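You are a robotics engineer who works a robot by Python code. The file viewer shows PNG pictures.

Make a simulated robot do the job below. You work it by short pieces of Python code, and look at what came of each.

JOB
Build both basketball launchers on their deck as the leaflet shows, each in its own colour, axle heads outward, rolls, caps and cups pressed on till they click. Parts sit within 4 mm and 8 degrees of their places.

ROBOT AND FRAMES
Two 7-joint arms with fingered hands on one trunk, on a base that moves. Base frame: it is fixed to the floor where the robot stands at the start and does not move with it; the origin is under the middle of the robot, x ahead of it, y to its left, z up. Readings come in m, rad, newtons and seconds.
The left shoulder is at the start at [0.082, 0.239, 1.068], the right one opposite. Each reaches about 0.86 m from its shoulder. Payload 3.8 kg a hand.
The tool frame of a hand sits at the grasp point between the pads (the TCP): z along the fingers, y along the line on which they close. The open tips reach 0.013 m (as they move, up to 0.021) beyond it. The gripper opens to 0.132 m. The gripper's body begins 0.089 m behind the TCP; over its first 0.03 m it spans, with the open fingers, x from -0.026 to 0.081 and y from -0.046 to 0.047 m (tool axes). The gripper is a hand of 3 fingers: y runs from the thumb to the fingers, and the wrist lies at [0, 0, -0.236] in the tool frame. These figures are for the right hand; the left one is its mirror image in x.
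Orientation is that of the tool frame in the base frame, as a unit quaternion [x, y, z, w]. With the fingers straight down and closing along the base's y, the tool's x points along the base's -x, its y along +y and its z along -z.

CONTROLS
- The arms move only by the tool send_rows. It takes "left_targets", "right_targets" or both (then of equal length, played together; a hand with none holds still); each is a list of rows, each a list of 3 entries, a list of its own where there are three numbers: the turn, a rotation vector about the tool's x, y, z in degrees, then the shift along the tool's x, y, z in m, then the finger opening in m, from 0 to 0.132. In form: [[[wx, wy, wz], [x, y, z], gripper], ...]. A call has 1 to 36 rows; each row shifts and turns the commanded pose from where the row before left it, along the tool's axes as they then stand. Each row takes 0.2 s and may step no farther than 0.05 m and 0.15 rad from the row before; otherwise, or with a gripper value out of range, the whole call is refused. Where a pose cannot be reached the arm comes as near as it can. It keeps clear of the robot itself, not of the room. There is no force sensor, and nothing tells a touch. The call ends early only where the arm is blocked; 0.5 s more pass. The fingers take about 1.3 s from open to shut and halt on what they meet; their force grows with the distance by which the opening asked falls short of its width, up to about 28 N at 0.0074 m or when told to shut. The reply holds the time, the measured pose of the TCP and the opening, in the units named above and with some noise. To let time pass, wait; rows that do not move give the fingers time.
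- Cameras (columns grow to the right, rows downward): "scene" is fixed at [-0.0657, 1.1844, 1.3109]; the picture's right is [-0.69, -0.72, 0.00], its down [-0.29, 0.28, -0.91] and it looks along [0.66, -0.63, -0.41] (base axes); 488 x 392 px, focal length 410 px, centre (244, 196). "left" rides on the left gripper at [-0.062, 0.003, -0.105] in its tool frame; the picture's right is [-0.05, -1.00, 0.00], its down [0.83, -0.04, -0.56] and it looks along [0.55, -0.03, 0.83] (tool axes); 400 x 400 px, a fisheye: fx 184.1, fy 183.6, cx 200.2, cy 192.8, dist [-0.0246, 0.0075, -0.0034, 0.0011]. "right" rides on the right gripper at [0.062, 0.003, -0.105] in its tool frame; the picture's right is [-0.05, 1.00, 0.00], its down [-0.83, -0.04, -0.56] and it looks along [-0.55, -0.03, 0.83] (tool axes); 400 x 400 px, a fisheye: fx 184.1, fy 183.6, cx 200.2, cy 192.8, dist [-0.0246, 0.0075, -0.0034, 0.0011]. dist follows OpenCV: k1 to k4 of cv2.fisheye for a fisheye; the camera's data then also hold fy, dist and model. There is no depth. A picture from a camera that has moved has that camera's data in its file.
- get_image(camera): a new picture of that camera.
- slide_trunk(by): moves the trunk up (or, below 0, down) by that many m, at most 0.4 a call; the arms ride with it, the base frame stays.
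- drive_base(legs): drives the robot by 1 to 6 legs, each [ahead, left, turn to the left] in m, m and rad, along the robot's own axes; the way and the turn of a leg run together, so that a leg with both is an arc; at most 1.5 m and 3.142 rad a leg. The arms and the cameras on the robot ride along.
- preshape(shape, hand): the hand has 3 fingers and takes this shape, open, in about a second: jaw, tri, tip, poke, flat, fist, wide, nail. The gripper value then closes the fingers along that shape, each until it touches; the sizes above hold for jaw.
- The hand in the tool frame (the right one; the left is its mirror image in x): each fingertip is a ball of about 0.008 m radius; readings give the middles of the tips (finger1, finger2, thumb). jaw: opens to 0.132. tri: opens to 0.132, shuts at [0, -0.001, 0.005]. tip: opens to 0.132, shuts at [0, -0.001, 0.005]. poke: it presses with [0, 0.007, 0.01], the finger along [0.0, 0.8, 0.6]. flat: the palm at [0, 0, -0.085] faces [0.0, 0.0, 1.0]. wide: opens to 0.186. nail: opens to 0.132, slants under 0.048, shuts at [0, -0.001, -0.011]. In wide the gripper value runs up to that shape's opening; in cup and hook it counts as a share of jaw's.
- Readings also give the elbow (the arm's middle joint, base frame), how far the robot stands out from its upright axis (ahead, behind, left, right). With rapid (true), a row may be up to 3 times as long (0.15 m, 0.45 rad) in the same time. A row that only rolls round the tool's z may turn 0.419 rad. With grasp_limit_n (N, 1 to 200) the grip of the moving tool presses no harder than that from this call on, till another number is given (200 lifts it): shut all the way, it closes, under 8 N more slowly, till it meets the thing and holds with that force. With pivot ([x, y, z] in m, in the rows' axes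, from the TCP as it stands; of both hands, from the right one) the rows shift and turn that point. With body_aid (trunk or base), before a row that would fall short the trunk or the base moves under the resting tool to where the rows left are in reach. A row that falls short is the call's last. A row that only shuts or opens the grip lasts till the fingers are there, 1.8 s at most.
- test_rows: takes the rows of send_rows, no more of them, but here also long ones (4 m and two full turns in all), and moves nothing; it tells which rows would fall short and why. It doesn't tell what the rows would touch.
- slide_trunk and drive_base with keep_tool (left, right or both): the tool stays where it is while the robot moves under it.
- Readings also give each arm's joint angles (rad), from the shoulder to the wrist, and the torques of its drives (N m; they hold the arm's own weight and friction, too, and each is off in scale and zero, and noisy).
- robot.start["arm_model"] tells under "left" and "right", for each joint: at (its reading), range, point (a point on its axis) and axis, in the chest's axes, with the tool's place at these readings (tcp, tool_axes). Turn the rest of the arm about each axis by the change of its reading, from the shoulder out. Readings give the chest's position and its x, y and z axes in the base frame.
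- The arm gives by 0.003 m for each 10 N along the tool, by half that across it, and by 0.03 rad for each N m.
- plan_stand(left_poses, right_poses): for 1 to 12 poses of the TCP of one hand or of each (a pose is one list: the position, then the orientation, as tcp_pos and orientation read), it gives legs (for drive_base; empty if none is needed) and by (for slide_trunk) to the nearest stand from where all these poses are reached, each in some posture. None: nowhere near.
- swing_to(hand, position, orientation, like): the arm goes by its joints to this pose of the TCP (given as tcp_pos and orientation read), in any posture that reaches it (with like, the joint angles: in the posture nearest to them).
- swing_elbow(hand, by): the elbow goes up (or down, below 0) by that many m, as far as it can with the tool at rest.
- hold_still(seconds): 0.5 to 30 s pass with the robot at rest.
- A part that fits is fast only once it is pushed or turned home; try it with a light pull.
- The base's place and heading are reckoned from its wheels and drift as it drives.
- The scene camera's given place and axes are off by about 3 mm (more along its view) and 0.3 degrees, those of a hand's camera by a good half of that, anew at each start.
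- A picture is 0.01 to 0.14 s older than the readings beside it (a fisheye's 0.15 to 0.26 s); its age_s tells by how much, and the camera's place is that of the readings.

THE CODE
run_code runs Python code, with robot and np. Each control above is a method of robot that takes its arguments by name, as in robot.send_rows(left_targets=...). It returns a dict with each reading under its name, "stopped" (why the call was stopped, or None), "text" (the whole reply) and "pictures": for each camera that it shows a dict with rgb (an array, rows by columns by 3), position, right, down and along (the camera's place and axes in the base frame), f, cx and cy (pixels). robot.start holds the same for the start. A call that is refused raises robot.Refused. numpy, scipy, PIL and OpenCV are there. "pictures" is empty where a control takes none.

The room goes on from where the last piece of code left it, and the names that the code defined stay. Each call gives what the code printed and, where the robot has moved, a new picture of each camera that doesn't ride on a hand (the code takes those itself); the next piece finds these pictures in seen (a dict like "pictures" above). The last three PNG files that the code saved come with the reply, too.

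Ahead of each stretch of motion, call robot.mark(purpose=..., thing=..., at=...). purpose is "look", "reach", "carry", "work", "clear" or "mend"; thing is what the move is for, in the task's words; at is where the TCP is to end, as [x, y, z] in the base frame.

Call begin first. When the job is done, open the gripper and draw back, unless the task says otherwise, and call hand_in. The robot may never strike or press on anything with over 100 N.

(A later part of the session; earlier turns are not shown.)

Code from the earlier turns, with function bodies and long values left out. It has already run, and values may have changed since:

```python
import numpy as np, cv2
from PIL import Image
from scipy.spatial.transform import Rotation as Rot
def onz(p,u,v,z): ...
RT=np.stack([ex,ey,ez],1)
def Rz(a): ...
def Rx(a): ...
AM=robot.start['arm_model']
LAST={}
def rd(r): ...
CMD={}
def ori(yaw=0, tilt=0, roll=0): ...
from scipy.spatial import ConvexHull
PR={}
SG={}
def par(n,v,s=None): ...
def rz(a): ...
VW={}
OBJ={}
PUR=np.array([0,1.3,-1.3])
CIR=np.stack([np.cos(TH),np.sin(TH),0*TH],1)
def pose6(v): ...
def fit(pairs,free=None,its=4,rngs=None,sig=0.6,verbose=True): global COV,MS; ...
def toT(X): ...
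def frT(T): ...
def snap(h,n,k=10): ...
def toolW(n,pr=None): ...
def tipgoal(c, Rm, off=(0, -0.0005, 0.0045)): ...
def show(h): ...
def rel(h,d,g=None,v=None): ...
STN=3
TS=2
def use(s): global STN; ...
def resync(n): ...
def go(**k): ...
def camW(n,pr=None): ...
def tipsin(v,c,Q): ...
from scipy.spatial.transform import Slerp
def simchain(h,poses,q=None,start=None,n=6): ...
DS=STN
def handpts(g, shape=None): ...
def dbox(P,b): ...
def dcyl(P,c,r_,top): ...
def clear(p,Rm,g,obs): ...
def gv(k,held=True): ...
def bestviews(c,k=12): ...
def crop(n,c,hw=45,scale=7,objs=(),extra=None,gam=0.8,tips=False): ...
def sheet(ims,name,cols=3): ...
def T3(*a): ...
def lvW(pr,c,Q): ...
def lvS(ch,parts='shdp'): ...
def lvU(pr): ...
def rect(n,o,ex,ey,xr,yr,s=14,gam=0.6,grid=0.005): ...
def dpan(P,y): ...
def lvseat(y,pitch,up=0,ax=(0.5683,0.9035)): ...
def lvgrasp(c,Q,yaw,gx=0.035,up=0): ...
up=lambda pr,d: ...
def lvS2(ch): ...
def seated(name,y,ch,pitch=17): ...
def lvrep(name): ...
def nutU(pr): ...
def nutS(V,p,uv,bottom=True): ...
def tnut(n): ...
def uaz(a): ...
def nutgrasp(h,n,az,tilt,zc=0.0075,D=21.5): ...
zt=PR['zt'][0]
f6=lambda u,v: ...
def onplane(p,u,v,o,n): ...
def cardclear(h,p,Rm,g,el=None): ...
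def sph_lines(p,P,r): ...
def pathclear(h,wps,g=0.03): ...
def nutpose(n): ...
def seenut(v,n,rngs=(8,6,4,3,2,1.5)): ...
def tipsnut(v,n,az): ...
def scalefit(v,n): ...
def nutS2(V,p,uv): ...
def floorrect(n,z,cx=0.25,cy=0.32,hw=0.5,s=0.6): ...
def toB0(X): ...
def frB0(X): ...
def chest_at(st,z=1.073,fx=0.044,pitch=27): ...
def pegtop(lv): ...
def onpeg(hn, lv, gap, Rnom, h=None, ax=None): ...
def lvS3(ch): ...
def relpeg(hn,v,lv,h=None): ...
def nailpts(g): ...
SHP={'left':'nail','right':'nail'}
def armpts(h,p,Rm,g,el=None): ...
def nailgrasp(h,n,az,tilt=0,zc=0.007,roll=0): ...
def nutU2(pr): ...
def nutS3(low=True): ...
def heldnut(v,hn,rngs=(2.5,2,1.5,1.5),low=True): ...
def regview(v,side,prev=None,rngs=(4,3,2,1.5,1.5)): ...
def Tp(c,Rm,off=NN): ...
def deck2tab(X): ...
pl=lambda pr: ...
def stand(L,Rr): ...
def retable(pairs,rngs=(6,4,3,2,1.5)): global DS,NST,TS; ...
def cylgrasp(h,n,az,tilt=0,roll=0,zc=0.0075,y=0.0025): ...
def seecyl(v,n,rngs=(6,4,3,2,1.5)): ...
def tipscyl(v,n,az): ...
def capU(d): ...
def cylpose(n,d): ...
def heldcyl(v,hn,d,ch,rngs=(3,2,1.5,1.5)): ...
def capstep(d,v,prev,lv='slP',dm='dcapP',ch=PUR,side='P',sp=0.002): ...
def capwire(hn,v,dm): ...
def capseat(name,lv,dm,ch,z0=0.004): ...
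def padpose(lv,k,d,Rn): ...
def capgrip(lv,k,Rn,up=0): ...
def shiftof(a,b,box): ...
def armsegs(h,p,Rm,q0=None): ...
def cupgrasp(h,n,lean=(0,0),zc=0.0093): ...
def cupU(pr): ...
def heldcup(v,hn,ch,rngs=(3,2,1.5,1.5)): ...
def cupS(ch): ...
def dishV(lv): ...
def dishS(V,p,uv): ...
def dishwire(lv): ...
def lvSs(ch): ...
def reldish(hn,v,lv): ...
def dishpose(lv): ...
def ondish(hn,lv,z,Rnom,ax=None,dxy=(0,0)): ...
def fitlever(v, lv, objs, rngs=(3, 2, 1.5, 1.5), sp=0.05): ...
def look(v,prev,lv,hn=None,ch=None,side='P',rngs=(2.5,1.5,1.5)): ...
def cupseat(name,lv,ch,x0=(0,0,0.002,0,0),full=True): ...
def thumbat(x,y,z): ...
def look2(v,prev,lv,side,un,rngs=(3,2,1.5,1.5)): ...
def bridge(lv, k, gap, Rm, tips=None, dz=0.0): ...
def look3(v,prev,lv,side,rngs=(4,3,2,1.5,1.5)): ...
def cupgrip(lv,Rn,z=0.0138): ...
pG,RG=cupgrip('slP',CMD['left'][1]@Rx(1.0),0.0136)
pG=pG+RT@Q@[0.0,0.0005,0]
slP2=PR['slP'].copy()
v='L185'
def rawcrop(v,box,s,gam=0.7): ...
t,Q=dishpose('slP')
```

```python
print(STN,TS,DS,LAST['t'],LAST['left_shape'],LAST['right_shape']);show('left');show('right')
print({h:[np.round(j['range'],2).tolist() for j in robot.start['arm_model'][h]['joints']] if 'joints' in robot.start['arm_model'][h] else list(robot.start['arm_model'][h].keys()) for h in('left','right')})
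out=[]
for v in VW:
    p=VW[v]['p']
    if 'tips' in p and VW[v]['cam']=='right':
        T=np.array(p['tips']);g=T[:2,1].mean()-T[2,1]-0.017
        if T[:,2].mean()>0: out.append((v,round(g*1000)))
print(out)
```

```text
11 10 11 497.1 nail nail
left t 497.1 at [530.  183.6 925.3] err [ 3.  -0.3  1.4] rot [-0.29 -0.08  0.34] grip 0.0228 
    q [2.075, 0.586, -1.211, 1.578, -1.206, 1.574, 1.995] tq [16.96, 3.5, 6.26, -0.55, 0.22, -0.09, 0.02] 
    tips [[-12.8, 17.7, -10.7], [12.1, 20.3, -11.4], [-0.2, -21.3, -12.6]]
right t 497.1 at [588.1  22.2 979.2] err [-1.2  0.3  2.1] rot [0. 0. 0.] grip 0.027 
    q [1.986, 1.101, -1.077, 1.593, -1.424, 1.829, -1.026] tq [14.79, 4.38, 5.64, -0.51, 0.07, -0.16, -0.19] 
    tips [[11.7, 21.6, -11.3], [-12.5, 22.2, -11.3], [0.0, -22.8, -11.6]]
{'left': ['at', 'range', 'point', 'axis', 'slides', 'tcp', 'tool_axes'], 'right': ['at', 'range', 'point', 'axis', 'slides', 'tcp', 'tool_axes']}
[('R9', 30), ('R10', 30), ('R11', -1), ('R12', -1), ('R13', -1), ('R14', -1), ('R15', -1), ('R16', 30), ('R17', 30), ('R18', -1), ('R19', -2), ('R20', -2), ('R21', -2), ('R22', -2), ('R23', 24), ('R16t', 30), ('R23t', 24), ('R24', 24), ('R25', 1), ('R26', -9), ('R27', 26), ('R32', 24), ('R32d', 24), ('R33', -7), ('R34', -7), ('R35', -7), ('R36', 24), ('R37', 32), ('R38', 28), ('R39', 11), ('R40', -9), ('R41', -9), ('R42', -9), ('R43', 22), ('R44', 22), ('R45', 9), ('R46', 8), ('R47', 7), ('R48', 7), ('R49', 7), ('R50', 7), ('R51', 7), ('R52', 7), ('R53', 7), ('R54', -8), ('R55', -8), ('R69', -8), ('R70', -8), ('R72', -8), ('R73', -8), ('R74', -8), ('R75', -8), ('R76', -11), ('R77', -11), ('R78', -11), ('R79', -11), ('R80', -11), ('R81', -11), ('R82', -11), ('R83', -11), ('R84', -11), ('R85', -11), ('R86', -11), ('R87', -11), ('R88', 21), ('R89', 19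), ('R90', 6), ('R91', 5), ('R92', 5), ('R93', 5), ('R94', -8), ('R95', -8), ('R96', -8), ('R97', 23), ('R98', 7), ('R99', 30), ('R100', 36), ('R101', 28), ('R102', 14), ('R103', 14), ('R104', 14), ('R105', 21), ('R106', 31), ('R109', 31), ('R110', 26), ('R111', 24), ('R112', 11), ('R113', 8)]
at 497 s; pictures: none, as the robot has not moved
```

```python
print(np.round(AM['right']['range'],2).tolist(),SHP)
sheet([rawcrop(v,(40,100,360,330),2,0.7) for v in('R88','R98','R102','R100')],'a.png',2)
print(np.round(handpts(0.02)*1000,0).tolist())
```

```text
[[-1.15, 2.97], [-0.4, 2.57], [-2.57, 2.57], [0.03, 2.51], [-2.86, 2.86], [-2.01, 2.01], [-3.0, 3.0]] {'left': 'nail', 'right': 'nail'}
[[12.0, 19.0, 4.0, 8.0], [12.0, 22.0, 1.0, 8.0], [12.0, 25.0, -2.0, 9.0], [12.0, 29.0, -6.0, 9.0], [12.0, 32.0, -10.0, 9.0], [12.0, 36.0, -13.0, 10.0], [12.0, 36.0, -13.0, 10.0], [12.0, 40.0, -20.0, 10.0], [12.0, 44.0, -27.0, 11.0], [12.0, 49.0, -35.0, 11.0], [12.0, 53.0, -42.0, 12.0], [12.0, 58.0, -49.0, 12.0], [12.0, 58.0, -49.0, 12.0], [12.0, 53.0, -58.0, 12.0], [12.0, 49.0, -67.0, 12.0], [12.0, 44.0, -77.0, 13.0], [12.0, 40.0, -86.0, 13.0], [12.0, 35.0, -95.0, 13.0], [-12.0, 19.0, 4.0, 8.0], [-12.0, 22.0, 1.0, 8.0], [-12.0, 25.0, -2.0, 9.0], [-12.0, 29.0, -6.0, 9.0], [-12.0, 32.0, -10.0, 9.0], [-12.0, 36.0, -13.0, 10.0], [-12.0, 36.0, -13.0, 10.0], [-12.0, 40.0, -20.0, 10.0], [-12.0, 44.0, -27.0, 11.0], [-12.0, 49.0, -35.0, 11.0], [-12.0, 53.0, -42.0, 12.0], [-12.0, 58.0, -49.0, 12.0], [-12.0, 58.0, -49.0, 12.0], [-12.0, 53.0, -58.0, 12.0], [-12.0, 49.0, -67.0, 12.0], [-12.0, 44.0, -77.0, 13.0], [-12.0, 40.0, -86.0, 13.0], [-12.0, 35.0, -95.0, 13.0], [0.0, -19.0, 4.0, 8.0], [0.0, -22.0, 1.0, 8.0], [0.0, -25.0, -2.0, 9.0], [0.0, -29.0, -6.0, 9.0], [0.0, -32.0, -10.0, 9.0], [0.0, -36.0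, -13.0, 10.0], [0.0, -36.0, -13.0, 10.0], [0.0, -40.0, -20.0, 10.0], [0.0, -44.0, -27.0, 11.0], [0.0, -49.0, -35.0, 11.0], [0.0, -53.0, -42.0, 12.0], [0.0, -58.0, -49.0, 12.0], [0.0, -58.0, -49.0, 12.0], [0.0, -53.0, -58.0, 12.0], [0.0, -49.0, -67.0, 12.0], [0.0, -44.0, -77.0, 13.0], [0.0, -40.0, -86.0, 13.0], [0.0, -35.0, -95.0, 13.0]]
at 497 s; pictures: a.png
```

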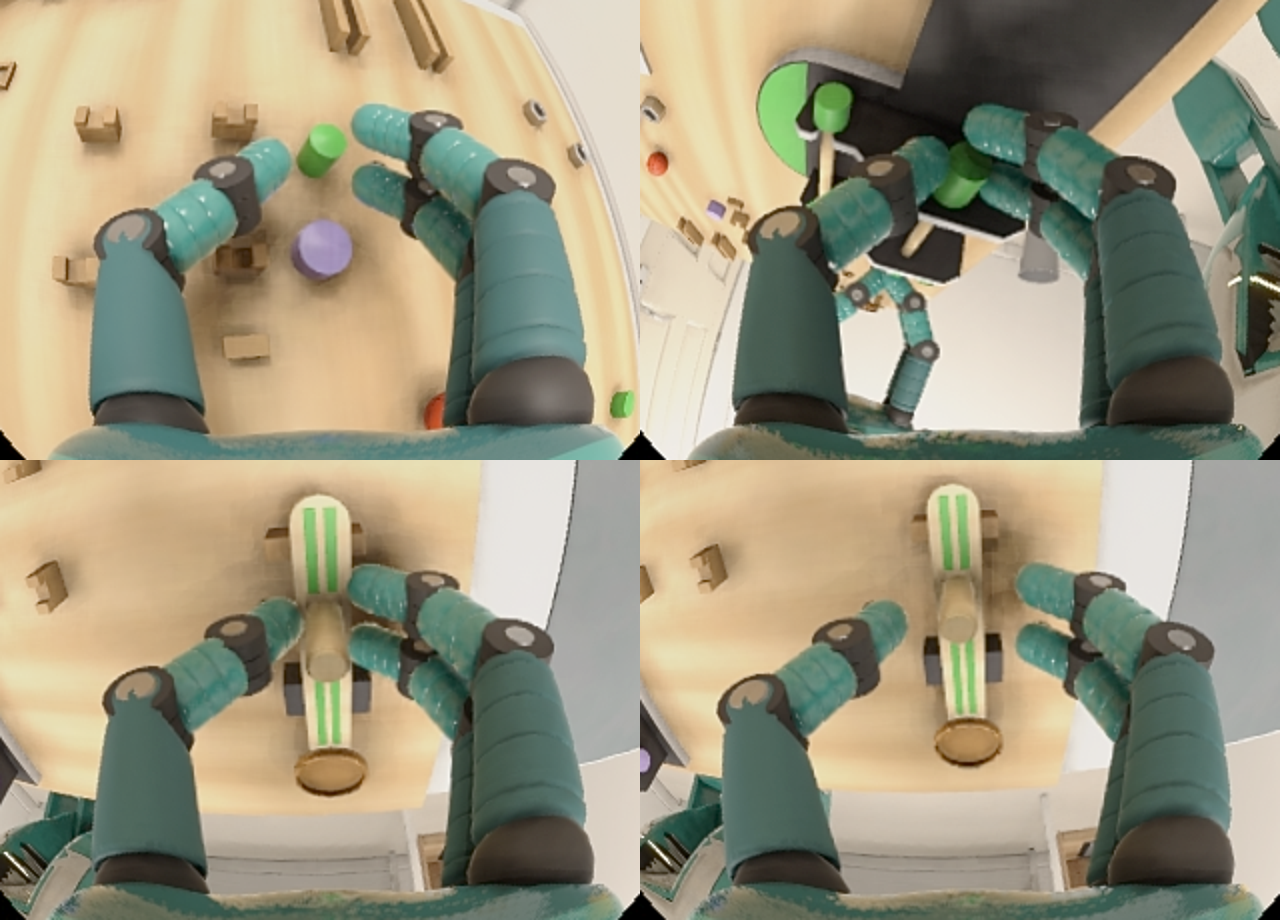

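```python
par('slP',slP2,[0.0005,0.0015,0.0003,0.005,0.01,0.015])
def pinchpose(lv,phi,up=1,pitch=0,back=0,dz=0,g=0.019):
    t,Qq=dishpose(lv);n=Qq[:,2];z=Qq@[np.cos(np.radians(phi)),np.sin(np.radians(phi)),0]
    z2=z*np.cos(np.radians(pitch))-n*np.sin(np.radians(pitch));n2=n*np.cos(np.radians(pitch))+z*np.sin(np.radians(pitch))
    y=up*n2;Rm=RT@np.stack([np.cross(y,z2),y,z2],1)
    return tipgoal(t+n*(0.0053+dz)-z*back,Rm,[0,-0.0005,0.0045]),Rm
p=camW('L183');
for u,vv in((152+205/5,68+100/5),(152+183/5,68+900/5)): print('table edge',np.round(onz(p,u,vv,zt),4))
for up in(1,-1):
  for phi in(45,65,85):
    print('---- up',up,'phi',phi)
    pb,Rp=pinchpose('slP',phi,up,0,0.06);pp,_=pinchpose('slP',phi,up)
    q=simchain('right',[(pb,Rp),(pp,Rp)],n=10)
    pg,Rg=pinchpose('slG',min(phi,65),up);simchain('right',[(pg,Rg)],q=q,start=(pp,Rp))
```

```text
table edge [0.4958 0.2427 0.8597]
table edge [0.501  0.0216 0.8597]
---- up 1 phi 45
right [0.485 0.137 0.939] q [ 0.73  1.79 -0.66  2.32 -2.79 -0.47 -2.  ] worst 0.0011 elbow [ 0.07 -0.11  1.11] turn 141
right [0.525 0.18  0.928] q [ 1.11  1.6  -1.    2.34 -2.86 -0.25 -1.95] worst 0.0000 elbow [ 0.12 -0.12  1.07] turn 0
right [0.526 0.393 0.929] q [ 0.72  0.4  -0.62  2.51 -2.42  0.98 -3.  ] worst 0.0156 elbow [0.21 0.08 0.77] turn 2
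---- up 1 phi 65
right [0.503 0.124 0.934] q [ 0.92  0.23  0.6   2.2  -1.38  2.01 -3.  ] worst 0.1402 elbow [0.28 0.08 0.79] turn 155
right [0.527 0.179 0.928] q [ 0.94  0.13  0.47  2.26 -1.53  2.01 -3.  ] worst 0.1397 elbow [0.3  0.11 0.79] turn 0
right [0.527 0.392 0.929] q [ 1.51  1.02 -1.35  2.35 -2.8   0.04 -2.07] worst 0.0006 elbow [ 0.3  -0.09  1.  ] turn 2
---- up 1 phi 85
right [0.524 0.119 0.928] q [ 0.97  0.21  0.55  1.94 -1.2   2.01 -3.  ] worst 0.1812 elbow [0.29 0.08 0.8 ] turn 169
right [0.528 0.179 0.928] q [ 0.97  0.12  0.45  2.04 -1.29  2.01 -3.  ] worst 0.1796 elbow [0.3  0.11 0.79] turn 0
right [0.527 0.392 0.929] q [ 1.51  1.02 -1.35  2.35 -2.81  0.04 -2.06] worst 0.1552 elbow [ 0.3  -0.09  1.  ] turn 21
---- up -1 phi 45
right [0.485 0.137 0.938] q [ 0.44  1.68 -0.31  2.3   0.05  0.45 -1.71] worst 0.0002 elbow [ 0.05 -0.11  1.08] turn 93
right [0.525 0.18  0.927] q [ 0.89  1.53 -0.72  2.33 -0.18  0.25 -1.51] worst 0.0000 elbow [ 0.11 -0.12  1.04] turn 0
right [0.526 0.393 0.928] q [ 0.72  0.41 -0.62  2.51  0.72 -0.98 -3.  ] worst 0.0156 elbow [0.21 0.07 0.77] turn 2
---- up -1 phi 65
right [0.502 0.124 0.933] q [ 0.84  1.41 -0.56  1.93 -0.25  0.97 -1.42] worst 0.0000 elbow [ 0.11 -0.12  1.  ] turn 90
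right [0.526 0.179 0.927] q [ 0.95  1.31 -0.67  2.01 -0.36  0.8  -1.34] worst 0.0000 elbow [ 0.14 -0.11  0.98] turn 0
right [0.527 0.392 0.928] q [ 1.55  1.03 -1.4   2.35 -0.64 -0.05 -1.07] worst 0.0001 elbow [ 0.3  -0.09  1.01] turn 2
---- up -1 phi 85
right [0.523 0.119 0.927] q [ 1.12  1.13 -0.7   1.52 -0.34  1.45 -1.36] worst 0.0000 elbow [ 0.21 -0.1   0.96] turn 91
right [0.528 0.179 0.927] q [ 1.11  1.09 -0.72  1.68 -0.38  1.27 -1.32] worst 0.0000 elbow [ 0.21 -0.1   0.95] turn 0
right [0.527 0.392 0.928] q [ 1.16  0.88 -0.95  2.34 -1.72  0.36 -0.11] worst 0.0006 elbow [ 0.26 -0.06  0.91] turn 21
at 497 s; pictures: none, as the robot has not moved
```

```python
for v in('R11','R18','R46','R102','R104','R91'): print(v,np.round(np.array(VW[v]['p']['tips'])*1000,1).tolist())
PHI=55
pp,Rp=pinchpose('slP',PHI,1,3);pb,_=pinchpose('slP',PHI,1,3,0.045)
_,Ru=pinchpose('slP',PHI,-1,3)
R0_=CMD['right'][1];sl=Slerp([0,1],Rot.from_matrix(np.array([R0_,Ru])))
def viaR(s,sg): return sl(s).as_matrix()@Rz(sg*180*s)
P0=CMD['right'][0];Pv=frT([0.495,0.085,0.972])
for sg in(1,-1):
    print('sign',sg)
    simchain('right',[(P0+(Pv-P0)*min(1,s/0.8) if s<1 else pb,viaR(s,sg)) for s in(0.2,0.4,0.6,0.8,1.0)]+[(pp,Rp)],n=4)
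print(toT(pb),toT(pp))
```

```text
R11 [[11.9, 9.3, 5.8], [-12.1, 9.3, 4.3], [-0.1, -6.9, 4.0]]
R18 [[11.9, 7.1, 4.7], [-12.3, 7.6, 5.1], [0.2, -8.9, 3.0]]
R46 [[11.5, 10.3, 3.9], [-12.3, 14.1, 5.9], [0.4, -13.0, 4.5]]
R102 [[12.7, 16.1, 4.8], [-12.7, 15.4, 4.8], [-0.8, -15.1, 3.6]]
R104 [[12.7, 16.1, 4.8], [-12.2, 14.9, 5.7], [-0.8, -15.1, 3.6]]
R91 [[11.8, 6.7, 3.8], [-12.4, 11.6, 5.6], [-0.3, -13.2, 3.9]]
sign 1
right [0.566 0.038 0.976] q [ 1.89  1.25 -1.02  1.67 -1.2   1.65 -0.33] worst 0.0000 elbow [ 0.27 -0.1   1.13] turn 46
right [0.542 0.053 0.975] q [ 1.77  1.43 -1.01  1.77 -0.95  1.41  0.29] worst 0.0000 elbow [ 0.21 -0.12  1.12] turn 46
right [0.519 0.069 0.973] q [ 1.65  1.61 -1.06  1.89 -0.66  1.14  0.8 ] worst 0.0000 elbow [ 0.15 -0.12  1.13] turn 46
right [0.495 0.085 0.972] q [ 1.51  1.77 -1.14  2.01 -0.28  0.93  1.16] worst 0.0000 elbow [ 0.1  -0.11  1.14] turn 46
right [0.502 0.142 0.935] q [ 1.34  1.69 -1.24  2.17  0.14  0.65  1.35] worst 0.0000 elbow [ 0.11 -0.12  1.11] turn 46
right [0.526 0.179 0.928] q [ 1.39  1.57 -1.25  2.19  0.1   0.5   1.4 ] worst 0.0000 elbow [ 0.14 -0.12  1.08] turn 0
sign -1
right [0.566 0.038 0.976] q [ 1.82  1.22 -0.92  1.66 -1.24  1.7  -1.57] worst 0.0000 elbow [ 0.28 -0.1   1.11] turn 33
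right [0.542 0.053 0.975] q [ 1.58  1.35 -0.72  1.76 -1.06  1.53 -2.15] worst 0.0000 elbow [ 0.22 -0.12  1.09] turn 33
right [0.519 0.069 0.973] q [ 1.24  1.44 -0.48  1.87 -0.87  1.32 -2.78] worst 0.0000 elbow [ 0.16 -0.12  1.06] turn 33
right [0.495 0.085 0.972] q [ 0.9   0.68  0.37  1.98 -1.27  1.83 -3.  ] worst 0.0002 elbow [ 0.22 -0.03  0.85] turn 33
right [0.502 0.142 0.935] q [ 0.91  0.23  0.54  2.34 -1.52  2.01 -3.  ] worst 0.1149 elbow [0.27 0.08 0.79] turn 33
right [0.526 0.179 0.928] q [ 1.65  1.59 -1.58  2.2  -2.85 -0.52 -1.94] worst 0.1151 elbow [ 0.16 -0.12  1.11] turn 0
[0.5015 0.1423 0.9347] [0.5261 0.1795 0.9285]
at 497 s; pictures: none, as the robot has not moved
```

```python
from scipy.spatial import cKDTree
def boxpts(a,b,st=0.003): return np.stack(np.meshgrid(*[np.linspace(x,y,max(2,int(abs(y-x)/st)+1)) for x,y in zip(a,b)],indexing='ij'),-1).reshape(-1,3)
def kitcloud():
    L={'table':boxpts([0.496,-0.1,zt],[0.70,0.66,zt],0.004),'deck':boxpts([0.533,0.125,0.8688],[0.66,0.455,0.8688])}
    for n,y in(('Po',0.1475),('Pi',0.2225),('Gi',0.3577),('Go',0.433)): L[n]=boxpts([0.535,y-0.002,0.869],[0.63,y+0.002,0.917])
    for n,(y0,y1) in{'hP':(0.125,0.146),'rP':(0.224,0.245),'rG':(0.335,0.356),'hG':(0.434,0.455)}.items(): L[n]=boxpts([0.56,y0,0.8955],[0.576,y1,0.9115])
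    for lv in('slP','slG'):
        c,Q=pose6(PR[lv]);L[lv]=boxpts([-0.072,-0.009,-0.004],[0.078,0.009,0],0.002)@Q.T+c
        L[lv+'cap']=np.vstack([CIR*0.0105+[0.0384,0,z] for z in np.linspace(0,0.0335,10)])@Q.T+c
        L[lv+'cup']=np.vstack([CIR*0.0154+[-0.0454,0,z] for z in np.linspace(0.005,0.0146,4)]+[CIR*0.0176+[-0.0454,0,z] for z in(0,0.005)])@Q.T+c
    return {k:cKDTree(v) for k,v in L.items()}
KC=kitcloud()
def kitclear(h,p,Rm,g,skip=()):
    P,r=armpts(h,p,Rm,g);o=[(round(float((T.query(P)[0]-r).min()*1000),1),k) for k,T in KC.items() if k not in skip];return sorted(o)[:3]
def kitpath(h,wps,skip=()):
    p0,R0_,g0=CMD[h]
    for w in wps:
        p1=w[0];R1=R0_ if w[1] is None else w[1];g1=g0 if w[2] is None else w[2];sl_=Slerp([0,1],Rot.from_matrix(np.array([R0_,R1])))
        print(h,np.round(toT(p1),3),min(kitclear(h,p0+(p1-p0)*s,sl_(s).as_matrix(),g0+(g1-g0)*s,skip) for s in np.linspace(0,1,7)[1:]));p0,R0_,g0=p1,R1,g1
SHP['right']='jaw'
WR=[(P0+(Pv-P0)*(s/0.8),viaR(s,1),0.042) for s in(0.2,0.4,0.6,0.8)]+[(pb+RT@[-0.008,-0.012,0.005],Rp,0.042),(pinchpose('slP',PHI,1,3,0.02)[0],Rp,0.042,0.015)]
kitpath('right',WR+[(pp,Rp,0.042),(pp,Rp,0.019)])
SHP['right']='nail'
use(TS)
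for yaw in(-35,0,-90):
    Rm=ori(yaw);pc=tipgoal(np.r_[PR['cupG'],zt+0.0092],Rm,[0,0,0.0045]);SHP['right']='jaw'
    A,ra,qa,ea,ela=armsegs('right',pc,Rm,np.array([1.6,0.3,-1.2,1.7,-1.2,1.5,1.5]));SHP['right']='nail'
    for park in([0.81,0.70,0.95],[0.80,0.62,0.93],[0.78,0.76,0.95]):
        B,rb,qb,eb,elb=armsegs('left',frT(park),ori(90),np.array([1.75,1.39,-1.21,1.67,-1.45,1.52,1.21]))
        D=np.linalg.norm(A[:,None]-B[None],axis=2)-ra[:,None]-rb[None];i,j=np.unravel_index(D.argmin(),D.shape)
        print(yaw,park,'gap',round(D.min()*1000),np.round(A[i],2),np.round(B[j],2),'qR',np.round(qa,2),round(ea,4),'elbL',np.round(elb,2),round(eb,4))
use(DS)
```

```text
right [0.566 0.038 0.976] [(87.2, 'hP'), (97.0, 'table'), (98.9, 'Po')]
right [0.542 0.053 0.975] [(87.3, 'hP'), (94.1, 'table'), (99.1, 'Po')]
right [0.519 0.069 0.973] [(80.3, 'hP'), (83.3, 'slPcup'), (83.4, 'Po')]
right [0.495 0.085 0.972] [(73.8, 'table'), (76.9, 'hP'), (77.2, 'Po')]
right [0.494 0.13  0.94 ] [(37.0, 'table'), (37.2, 'slP'), (40.5, 'slPcup')]
right [0.515 0.163 0.931] [(13.5, 'slP'), (13.7, 'slPcup'), (20.1, 'table')]
right [0.526 0.179 0.928] [(11.7, 'slP'), (12.7, 'slPcup'), (16.4, 'table')]
right [0.526 0.179 0.928] [(0.2, 'slP'), (1.8, 'slPcup'), (14.5, 'table')]
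-35 [0.81, 0.7, 0.95] gap 19 [0.53 0.58 1.11] [0.42 0.65 1.09] qR [ 2.97 -0.19 -1.94  1.27 -0.29  0.99  3.  ] 0.0125 elbL [0.57 0.88 1.18] 0.0
-35 [0.8, 0.62, 0.93] gap 11 [0.53 0.58 1.11] [0.45 0.67 1.1 ] qR [ 2.97 -0.19 -1.94  1.27 -0.29  0.99  3.  ] 0.0125 elbL [0.61 0.85 1.17] 0.0
-35 [0.78, 0.76, 0.95] gap 25 [0.53 0.58 1.11] [0.41 0.65 1.09] qR [ 2.97 -0.19 -1.94  1.27 -0.29  0.99  3.  ] 0.0125 elbL [0.52 0.9  1.19] 0.0
0 [0.81, 0.7, 0.95] gap 19 [0.53 0.58 1.11] [0.42 0.65 1.09] qR [ 2.58 -0.12 -1.49  1.38 -1.14  1.26  3.  ] 0.0 elbL [0.57 0.88 1.18] 0.0
0 [0.8, 0.62, 0.93] gap 11 [0.53 0.58 1.11] [0.45 0.67 1.1 ] qR [ 2.58 -0.12 -1.49  1.38 -1.14  1.26  3.  ] 0.0 elbL [0.61 0.85 1.17] 0.0
0 [0.78, 0.76, 0.95] gap 25 [0.53 0.58 1.11] [0.41 0.65 1.09] qR [ 2.58 -0.12 -1.49  1.38 -1.14  1.26  3.  ] 0.0 elbL [0.52 0.9  1.19] 0.0
-90 [0.81, 0.7, 0.95] gap 19 [0.53 0.58 1.11] [0.42 0.65 1.09] qR [ 2.97 -0.03 -2.14  1.75  0.58  0.35  3.  ] 0.0418 elbL [0.57 0.88 1.18] 0.0
-90 [0.8, 0.62, 0.93] gap 11 [0.53 0.58 1.11] [0.45 0.67 1.1 ] qR [ 2.97 -0.03 -2.14  1.75  0.58  0.35  3.  ] 0.0418 elbL [0.61 0.85 1.17] 0.0
-90 [0.78, 0.76, 0.95] gap 25 [0.53 0.58 1.11] [0.41 0.65 1.09] qR [ 2.97 -0.03 -2.14  1.75  0.58  0.35  3.  ] 0.0418 elbL [0.52 0.9  1.19] 0.0
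at 497 s; pictures: none, as the robot has not moved
```

```python
t,Q=dishpose('slP')
wl=[rel('left',Q@[0,0,0.02],v=0.012),(frT([0.56,0.26,0.985]),None,None)]
use(TS)
wl+=[(frT([0.69,0.50,0.98]),ori(90),None),(frT([0.79,0.73,0.95]),ori(90),None)]
pathclear('left',wl,0.034)
use(DS)
robot.mark(purpose='clear',thing='purple cup',at=wl[-1][0].tolist())
go(grip={'left':0.034},rest=0,quiet=True)
robot.mark(purpose='reach',thing='purple cup',at=pp.tolist())
r=rd(robot.preshape(shape='jaw',hand='right'));SHP['right']='jaw';CMD['right'][2]=0.132
look2('L187','L186','slP','P','uP')
print(go(left=wl,right=WR,test=True))
```

```text
left card clearance/part/elbow z [(82.6, 78, 1.117), (82.6, 77, 1.129), (96.8, 72, 1.146), (124.0, 58, 1.165)]
L187 deck:70/0.17 dsc:31/0.41 qPi:100/0.11 | dv [-1.  -0.4 -1.6 -0.6  4.1 -5.4]
L187 slPs:36/0.22 dshP:25/0.15 kP:15/0.14 | dv [-1.  -0.4 -1.6 -0.6  4.1 -5.4]
slP axle pt [0.5684 0.1837 0.9026] angles [ 1.1 15.5  0.8] peg top [0.6153 0.1838 0.9281] dish [0.5262 0.1827 0.9221]
L187 uP:41/0.21 | dv [-1.  -0.4 -1.6 -0.6  4.1 -5.4]
uP [0.6 0.2 2.8] [-0.9 -0.2] tips [[-24.3, 13.0, 12.4], [-24.2, -10.9, 12.4], [27.4, 0.3, 13.0]]
37 rows: ['every row is in reach']
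True
at 499 s; pictures: scene, a.png
```

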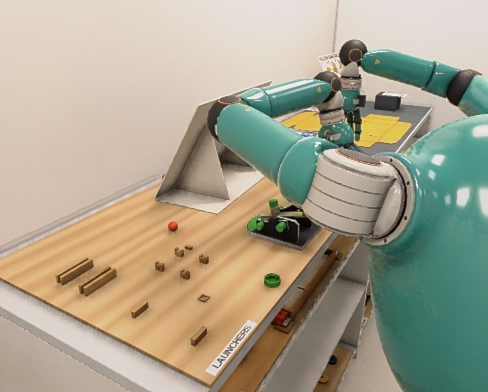

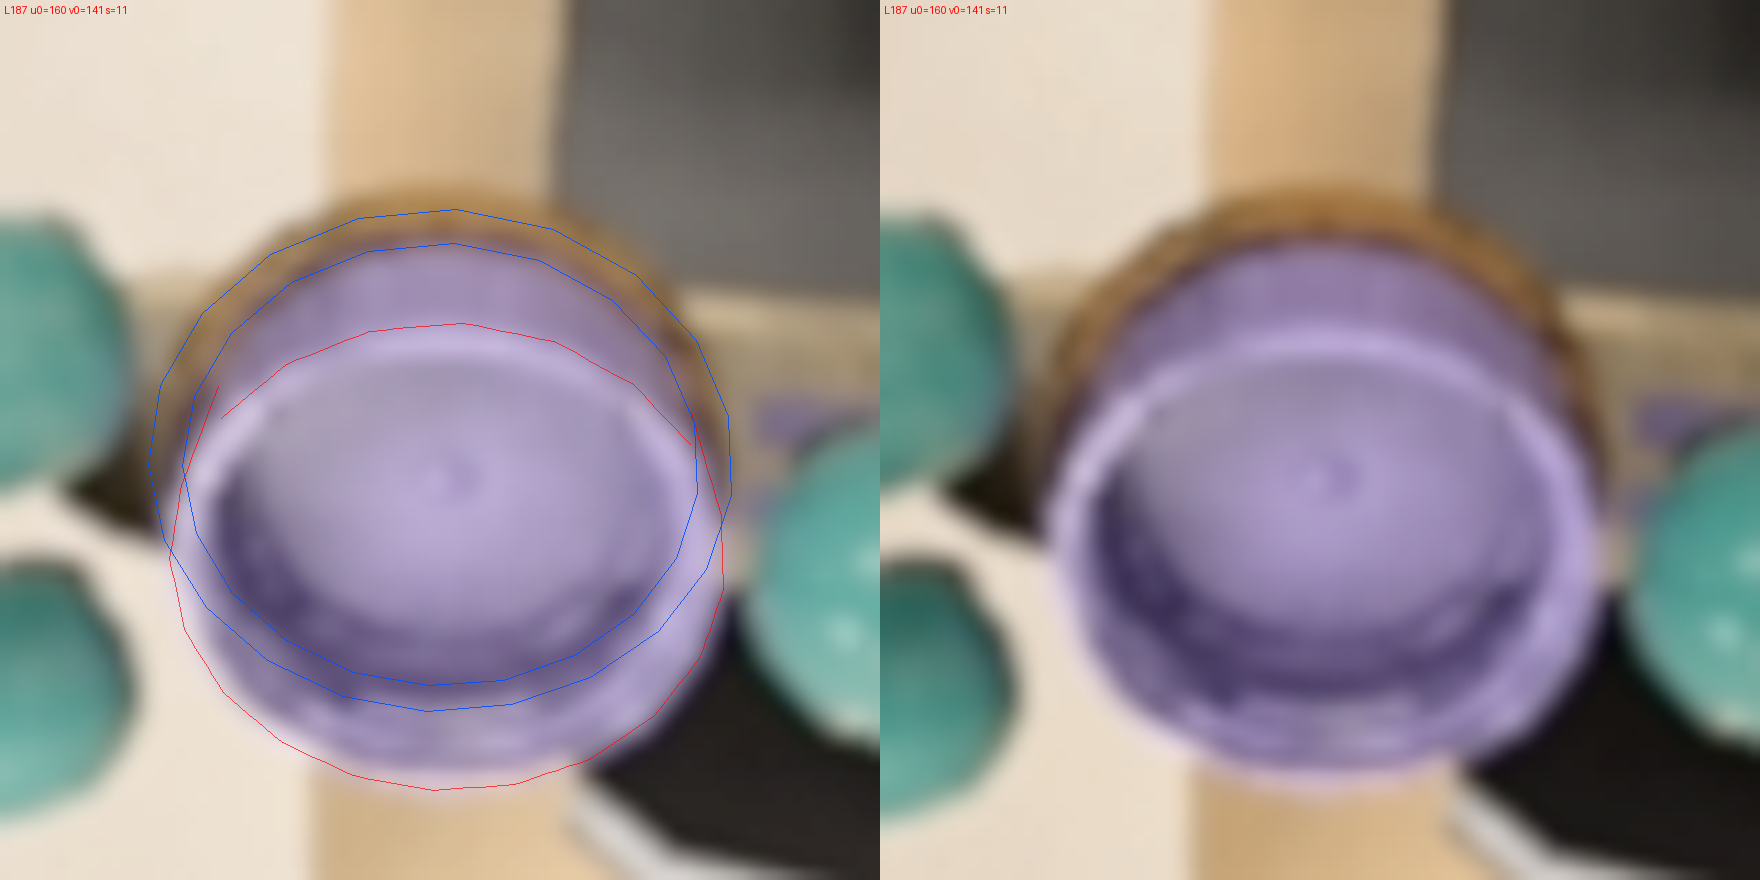

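```python
pp,Rp=pinchpose('slP',PHI,1,3);WR[-1]=(pinchpose('slP',PHI,1,3,0.022)[0],Rp,0.042,0.015)
go(left=wl,right=WR,rest=3,w=0.14)
snap('right','R188');snap('left','L188')
SG['v_R188'][1][:]=[0.002]*3+[0.005]*3
Image.fromarray(VW['R188']['p']['rgb']).resize((1000,1000),Image.BICUBIC).save('b.png')
t,Q=dishpose('slP')
crop('R188',t,hw=90,scale=6,objs=['slPn','kP','uP','qPo','qPi','deck','sxP'],extra=dishwire('slP'),gam=0.7,tips=True).save('a.png')
```

```text
left t 506.6 at [784.  731.3 952.2] err [4.1 1.5 2.2] rot [-0.14  0.18  0.02] grip 0.0314 
    q [1.679, 2.154, -1.229, 1.84, -1.208, 1.525, 0.654] tq [4.17, 4.75, 6.12, -1.98, 0.0, 0.0, 0.04] 
    tips [[-12.2, 24.8, -10.0], [11.7, 24.7, -9.9], [0.5, -26.9, -11.5]]
right t 506.6 at [513.5 161.5 932.6] err [-0.5  0.8  1.2] rot [-0.35 -0.02 -0.1 ] grip 0.0433 
    q [1.37, 1.642, -1.258, 2.19, 0.126, 0.576, 1.367] tq [8.14, 8.17, 5.11, 0.74, 0.55, 0.2, -0.02] 
    tips [[11.4, 29.1, 5.9], [-11.8, 29.0, 5.1], [0.3, -29.6, 4.0]]
Traceback (most recent call last):
  File "code168", line 4, in crop
    im=overlay(n,list(objs),(u0,v0,u0+2*hw,v0+2*hw),scale,None,extra,tips,gam);ImageDraw.Draw(im).text((4,4),'%s u0=%d v0=%d s=%d'%(n,u0,v0,scale),fill=(255,0,0));return im
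  File "code29", line 39, in overlay
    for i,j,k_,ch in OBJ[o][2](V,p,proj(p,V)): d.line(f(np.linspace(V[i],V[j],8)),fill=(255,0,0,170))
                     ~~~~~~~~~^^^^^^^^^^^^^^^
  File "code70", line 11, in f
    out=[s for s in multiS([(0,41,ch,3)])(V,p,uv)]+multiS([(41,41,DOW,2)])(V,p,uv)
                                                   ~~~~~~~~~~~~~~~~~~~~~~~^^^^^^^^
  File "code51", line 16, in f
    h=ConvexHull(uv[o:o+n-1]).vertices
      ~~~~~~~~~~^^^^^^^^^^^^^
ValueError: No points given
at 507 s; pictures: scene, b.png
```

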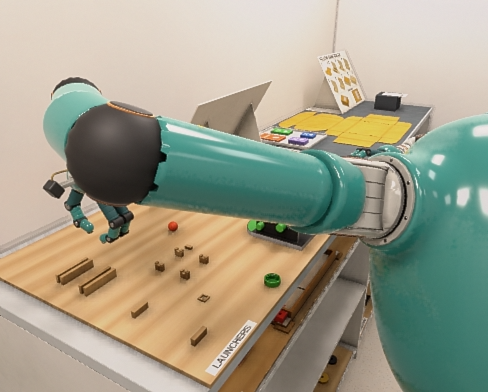

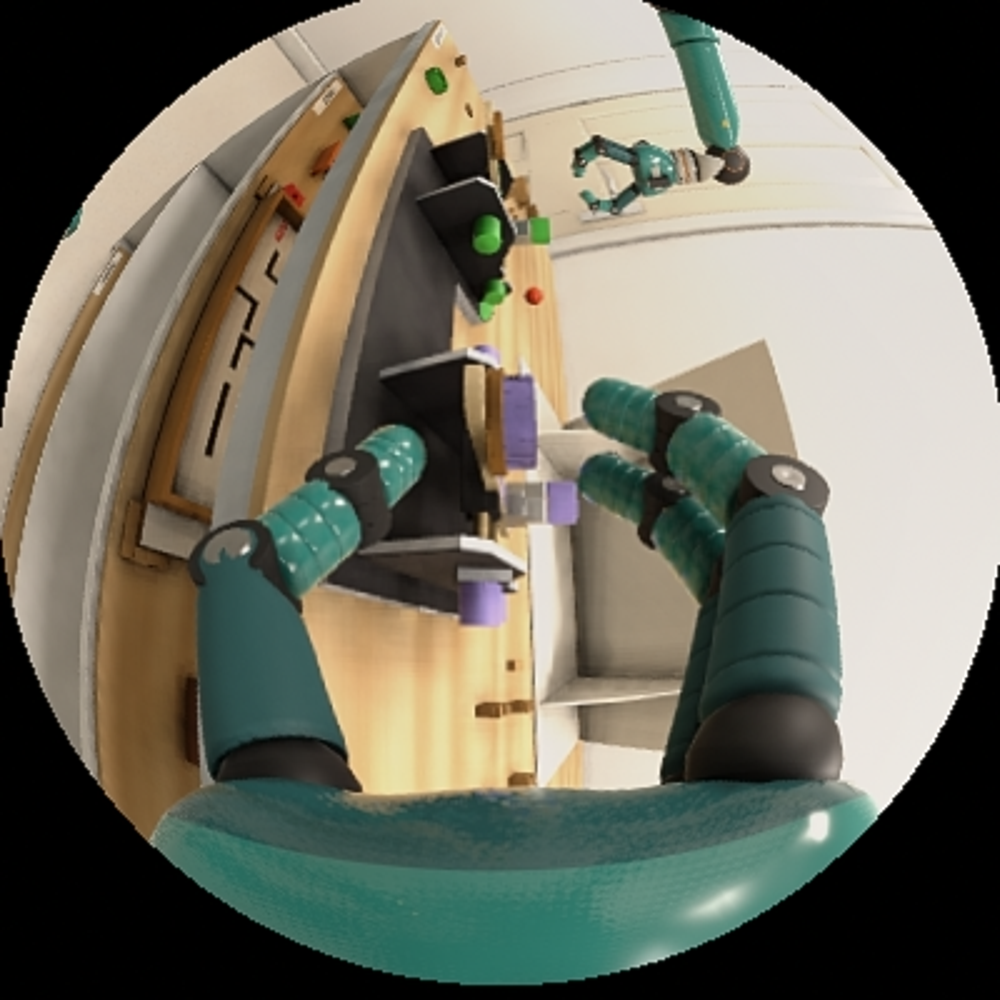

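```python
t,Q=dishpose('slP')
def capfull(lv,k): 
    V=OBJ[k][1](PR);return [V[list(range(20))+[0]],V[list(range(20,40))+[20]]]
def lvwire(lv):
    c,Q=pose6(PR[lv]);U=np.array([[0.07,-0.009,0],[-0.063,-0.009,0]]+[[-0.063-0.009*np.sin(a),-0.009*np.cos(a),0] for a in np.linspace(0,np.pi,9)]+[[0.07,0.009,0]])
    return [U@Q.T+c,(U-[0,0,0.004])@Q.T+c]
crop('R188',t,hw=90,scale=6,objs=['kP','uP','qPo','qPi','deck','qGi'],extra=dishwire('slP')+lvwire('slP'),gam=0.7,tips=True).save('a.png')
crop('R188',t,hw=30,scale=16,gam=0.7).save('b.png')
```

```text
at 507 s; pictures: a.png, b.png
```

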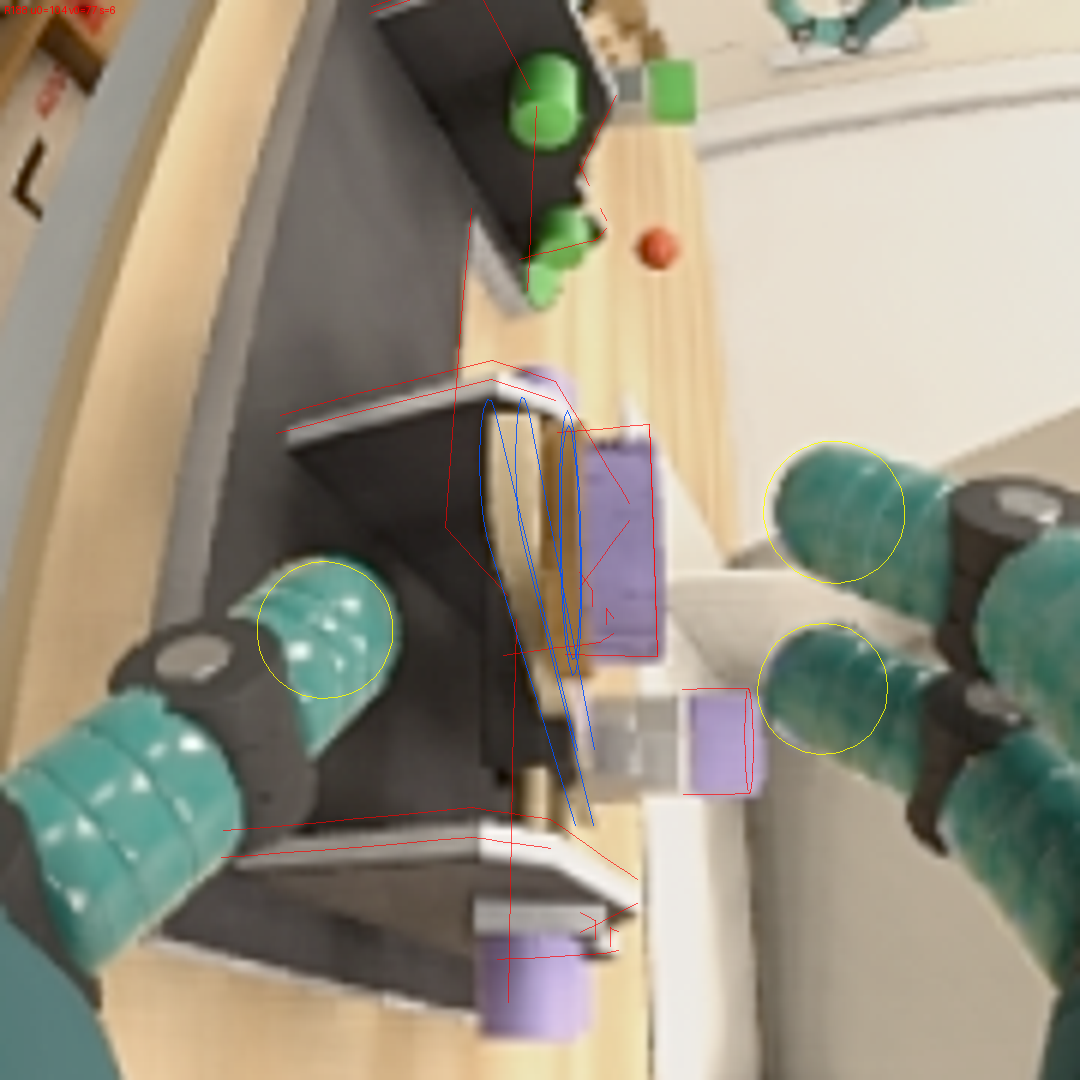

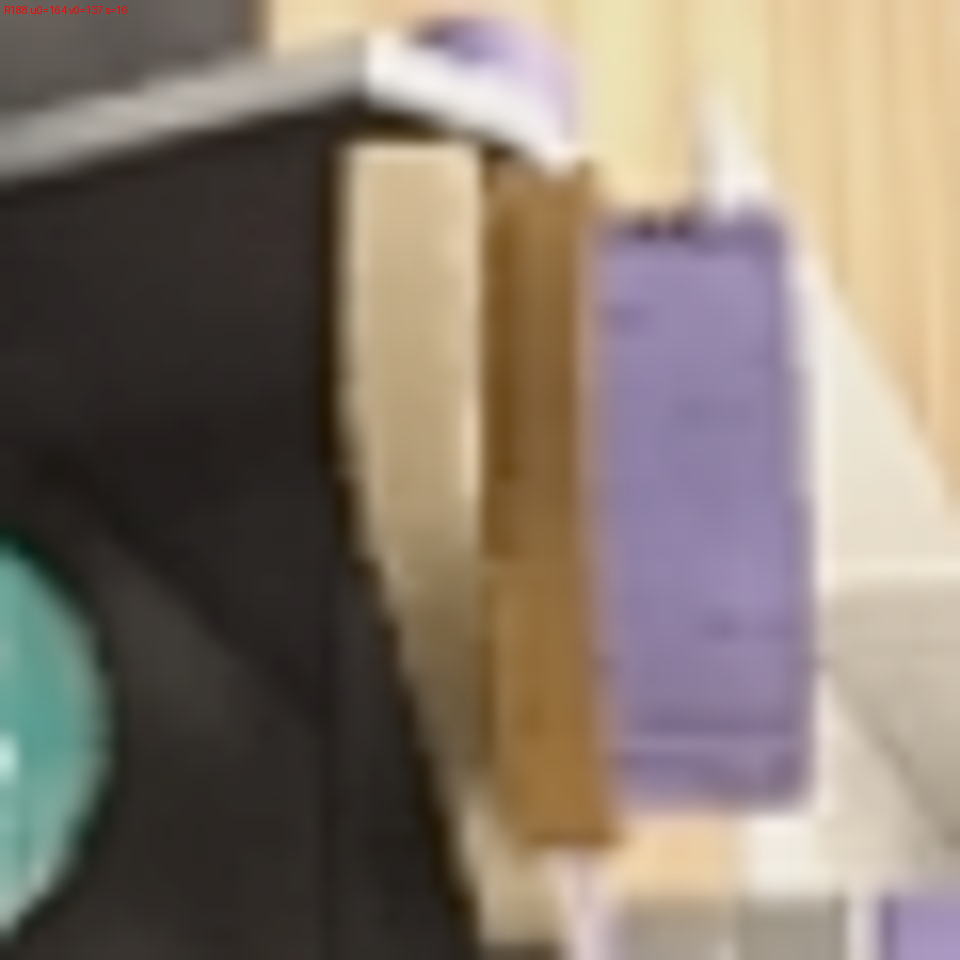

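```python
def cupside(lv,un,ch):
    b=OBJ[un][1]
    def S_(V,p,uv):
        h=ConvexHull(uv[:40]).vertices;return [(h[i],h[(i+1)%len(h)],60,ch) for i in range(len(h)) if h[i]<20 or h[(i+1)%len(h)]<20]
    S_.chroma=True;OBJ[un+'s']=(OBJ[un][0],b,S_)
PR['uP'][:]=[0.0003,0.0001,0.0026,0,0];cupside('slP','uP',PUR)
def regside(v,side,prev=None,rngs=(5,4,3,2,1.5,1.5)):
    SG['v_'+v][1][:]=[0.002]*3+[0.005]*3
    if prev: PR['v_'+v][:]=PR['v_'+prev]
    fit([(v,x) for x in(['qPi','qPo','qGi','uPs'] if side=='P' else ['qGi','qGo','uGs'])],free=lambda n:n=='v_'+v,its=len(rngs),rngs=rngs)
    print(np.round(COV['v_'+v]*1000,1))
regside('R188','P')
print('tips',tipsin('R188',t,Q).tolist())
crop('R188',t,hw=90,scale=6,objs=['kP','uPs','qPo','qPi','deck','qGi'],extra=dishwire('slP')+lvwire('slP'),gam=0.7,tips=True).save('a.png')
```

```text
R188 qPi:42/0.13 qPo:48/0.32 qGi:35/0.28 uPs:25/0.32 | dv [-1.3  0.9 -1.5  6.4  0.7  1.9]
[0.5 0.3 0.4 2.3 3.3 1.8]
tips [[-21.8, -6.5, 34.0], [-3.2, -20.5, 33.9], [-15.5, -16.9, -24.6]]
at 507 s; pictures: a.png
```

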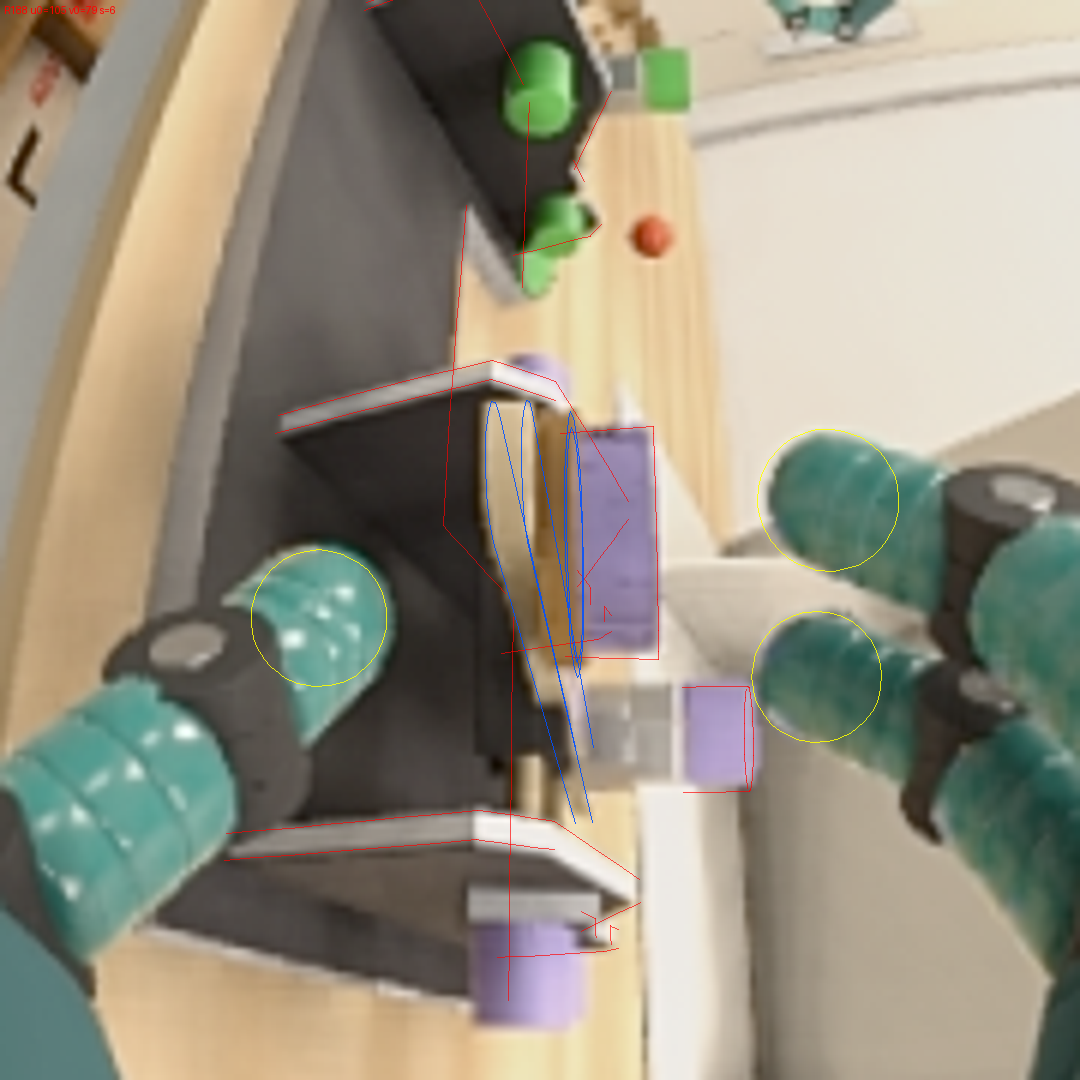

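```python
def pinchpose(lv,phi,pitch=0,back=0,dz=0,side=0):
    t,Qq=dishpose(lv);n=Qq[:,2];z=Qq@[np.cos(np.radians(phi)),np.sin(np.radians(phi)),0]
    z2=z*np.cos(np.radians(pitch))-n*np.sin(np.radians(pitch));y=n*np.cos(np.radians(pitch))+z*np.sin(np.radians(pitch))
    Rm=RT@np.stack([np.cross(y,z2),y,z2],1)
    return tipgoal(t+n*(0.0046+dz)-z*back,Rm,[side,0.0003,0.0047]),Rm
resync('R188')
pp,Rp=pinchpose('slP',PHI,-1,0,-0.001)
kitpath('right',[(pp,Rp,0.032)])
go(right=[(pp,Rp,0.032,0.006)],rest=3)
snap('right','R189');regside('R189','P','R188',rngs=(4,3,2,1.5,1.5))
print('tips',tipsin('R189',t,Q).tolist())
sheet([crop('R189',t,hw=55,scale=8,objs=['kP','uPs','qPo','qPi'],extra=dishwire('slP')+lvwire('slP'),gam=0.7,tips=True),crop('R189',t,hw=55,scale=8,gam=0.7)],'a.png',2)
```

```text
resync right [512.3 163.3 931. ] d [-1.7  2.5 -0.4] [ 0.04 -0.05 -0.09]
right [0.525 0.179 0.926] [(5.5, 'slPcup'), (8.0, 'table'), (9.4, 'slP')]
right t 508.3 at [525.8 175.7 927.2] err [ 0.8 -3.1  1.5] rot [-0.24 -0.03  0.23] grip 0.0324 
    q [1.304, 1.555, -1.216, 2.171, 0.201, 0.545, 1.258] tq [9.03, 8.84, 5.24, 1.74, 0.45, 0.31, -0.12] 
    tips [[11.7, 24.1, 5.0], [-12.5, 23.8, 5.2], [0.6, -25.0, 3.5]]
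R189 qPi:47/0.19 qPo:60/0.29 qGi:37/0.22 uPs:26/0.48 | dv [-0.9  1.  -2.2  6.4  1.8  1.7]
[0.4 0.2 0.4 2.  3.3 1.7]
tips [[-9.3, 5.5, 26.7], [10.8, -8.1, 26.4], [-0.5, -1.3, -22.4]]
at 508 s; pictures: scene, a.png
```

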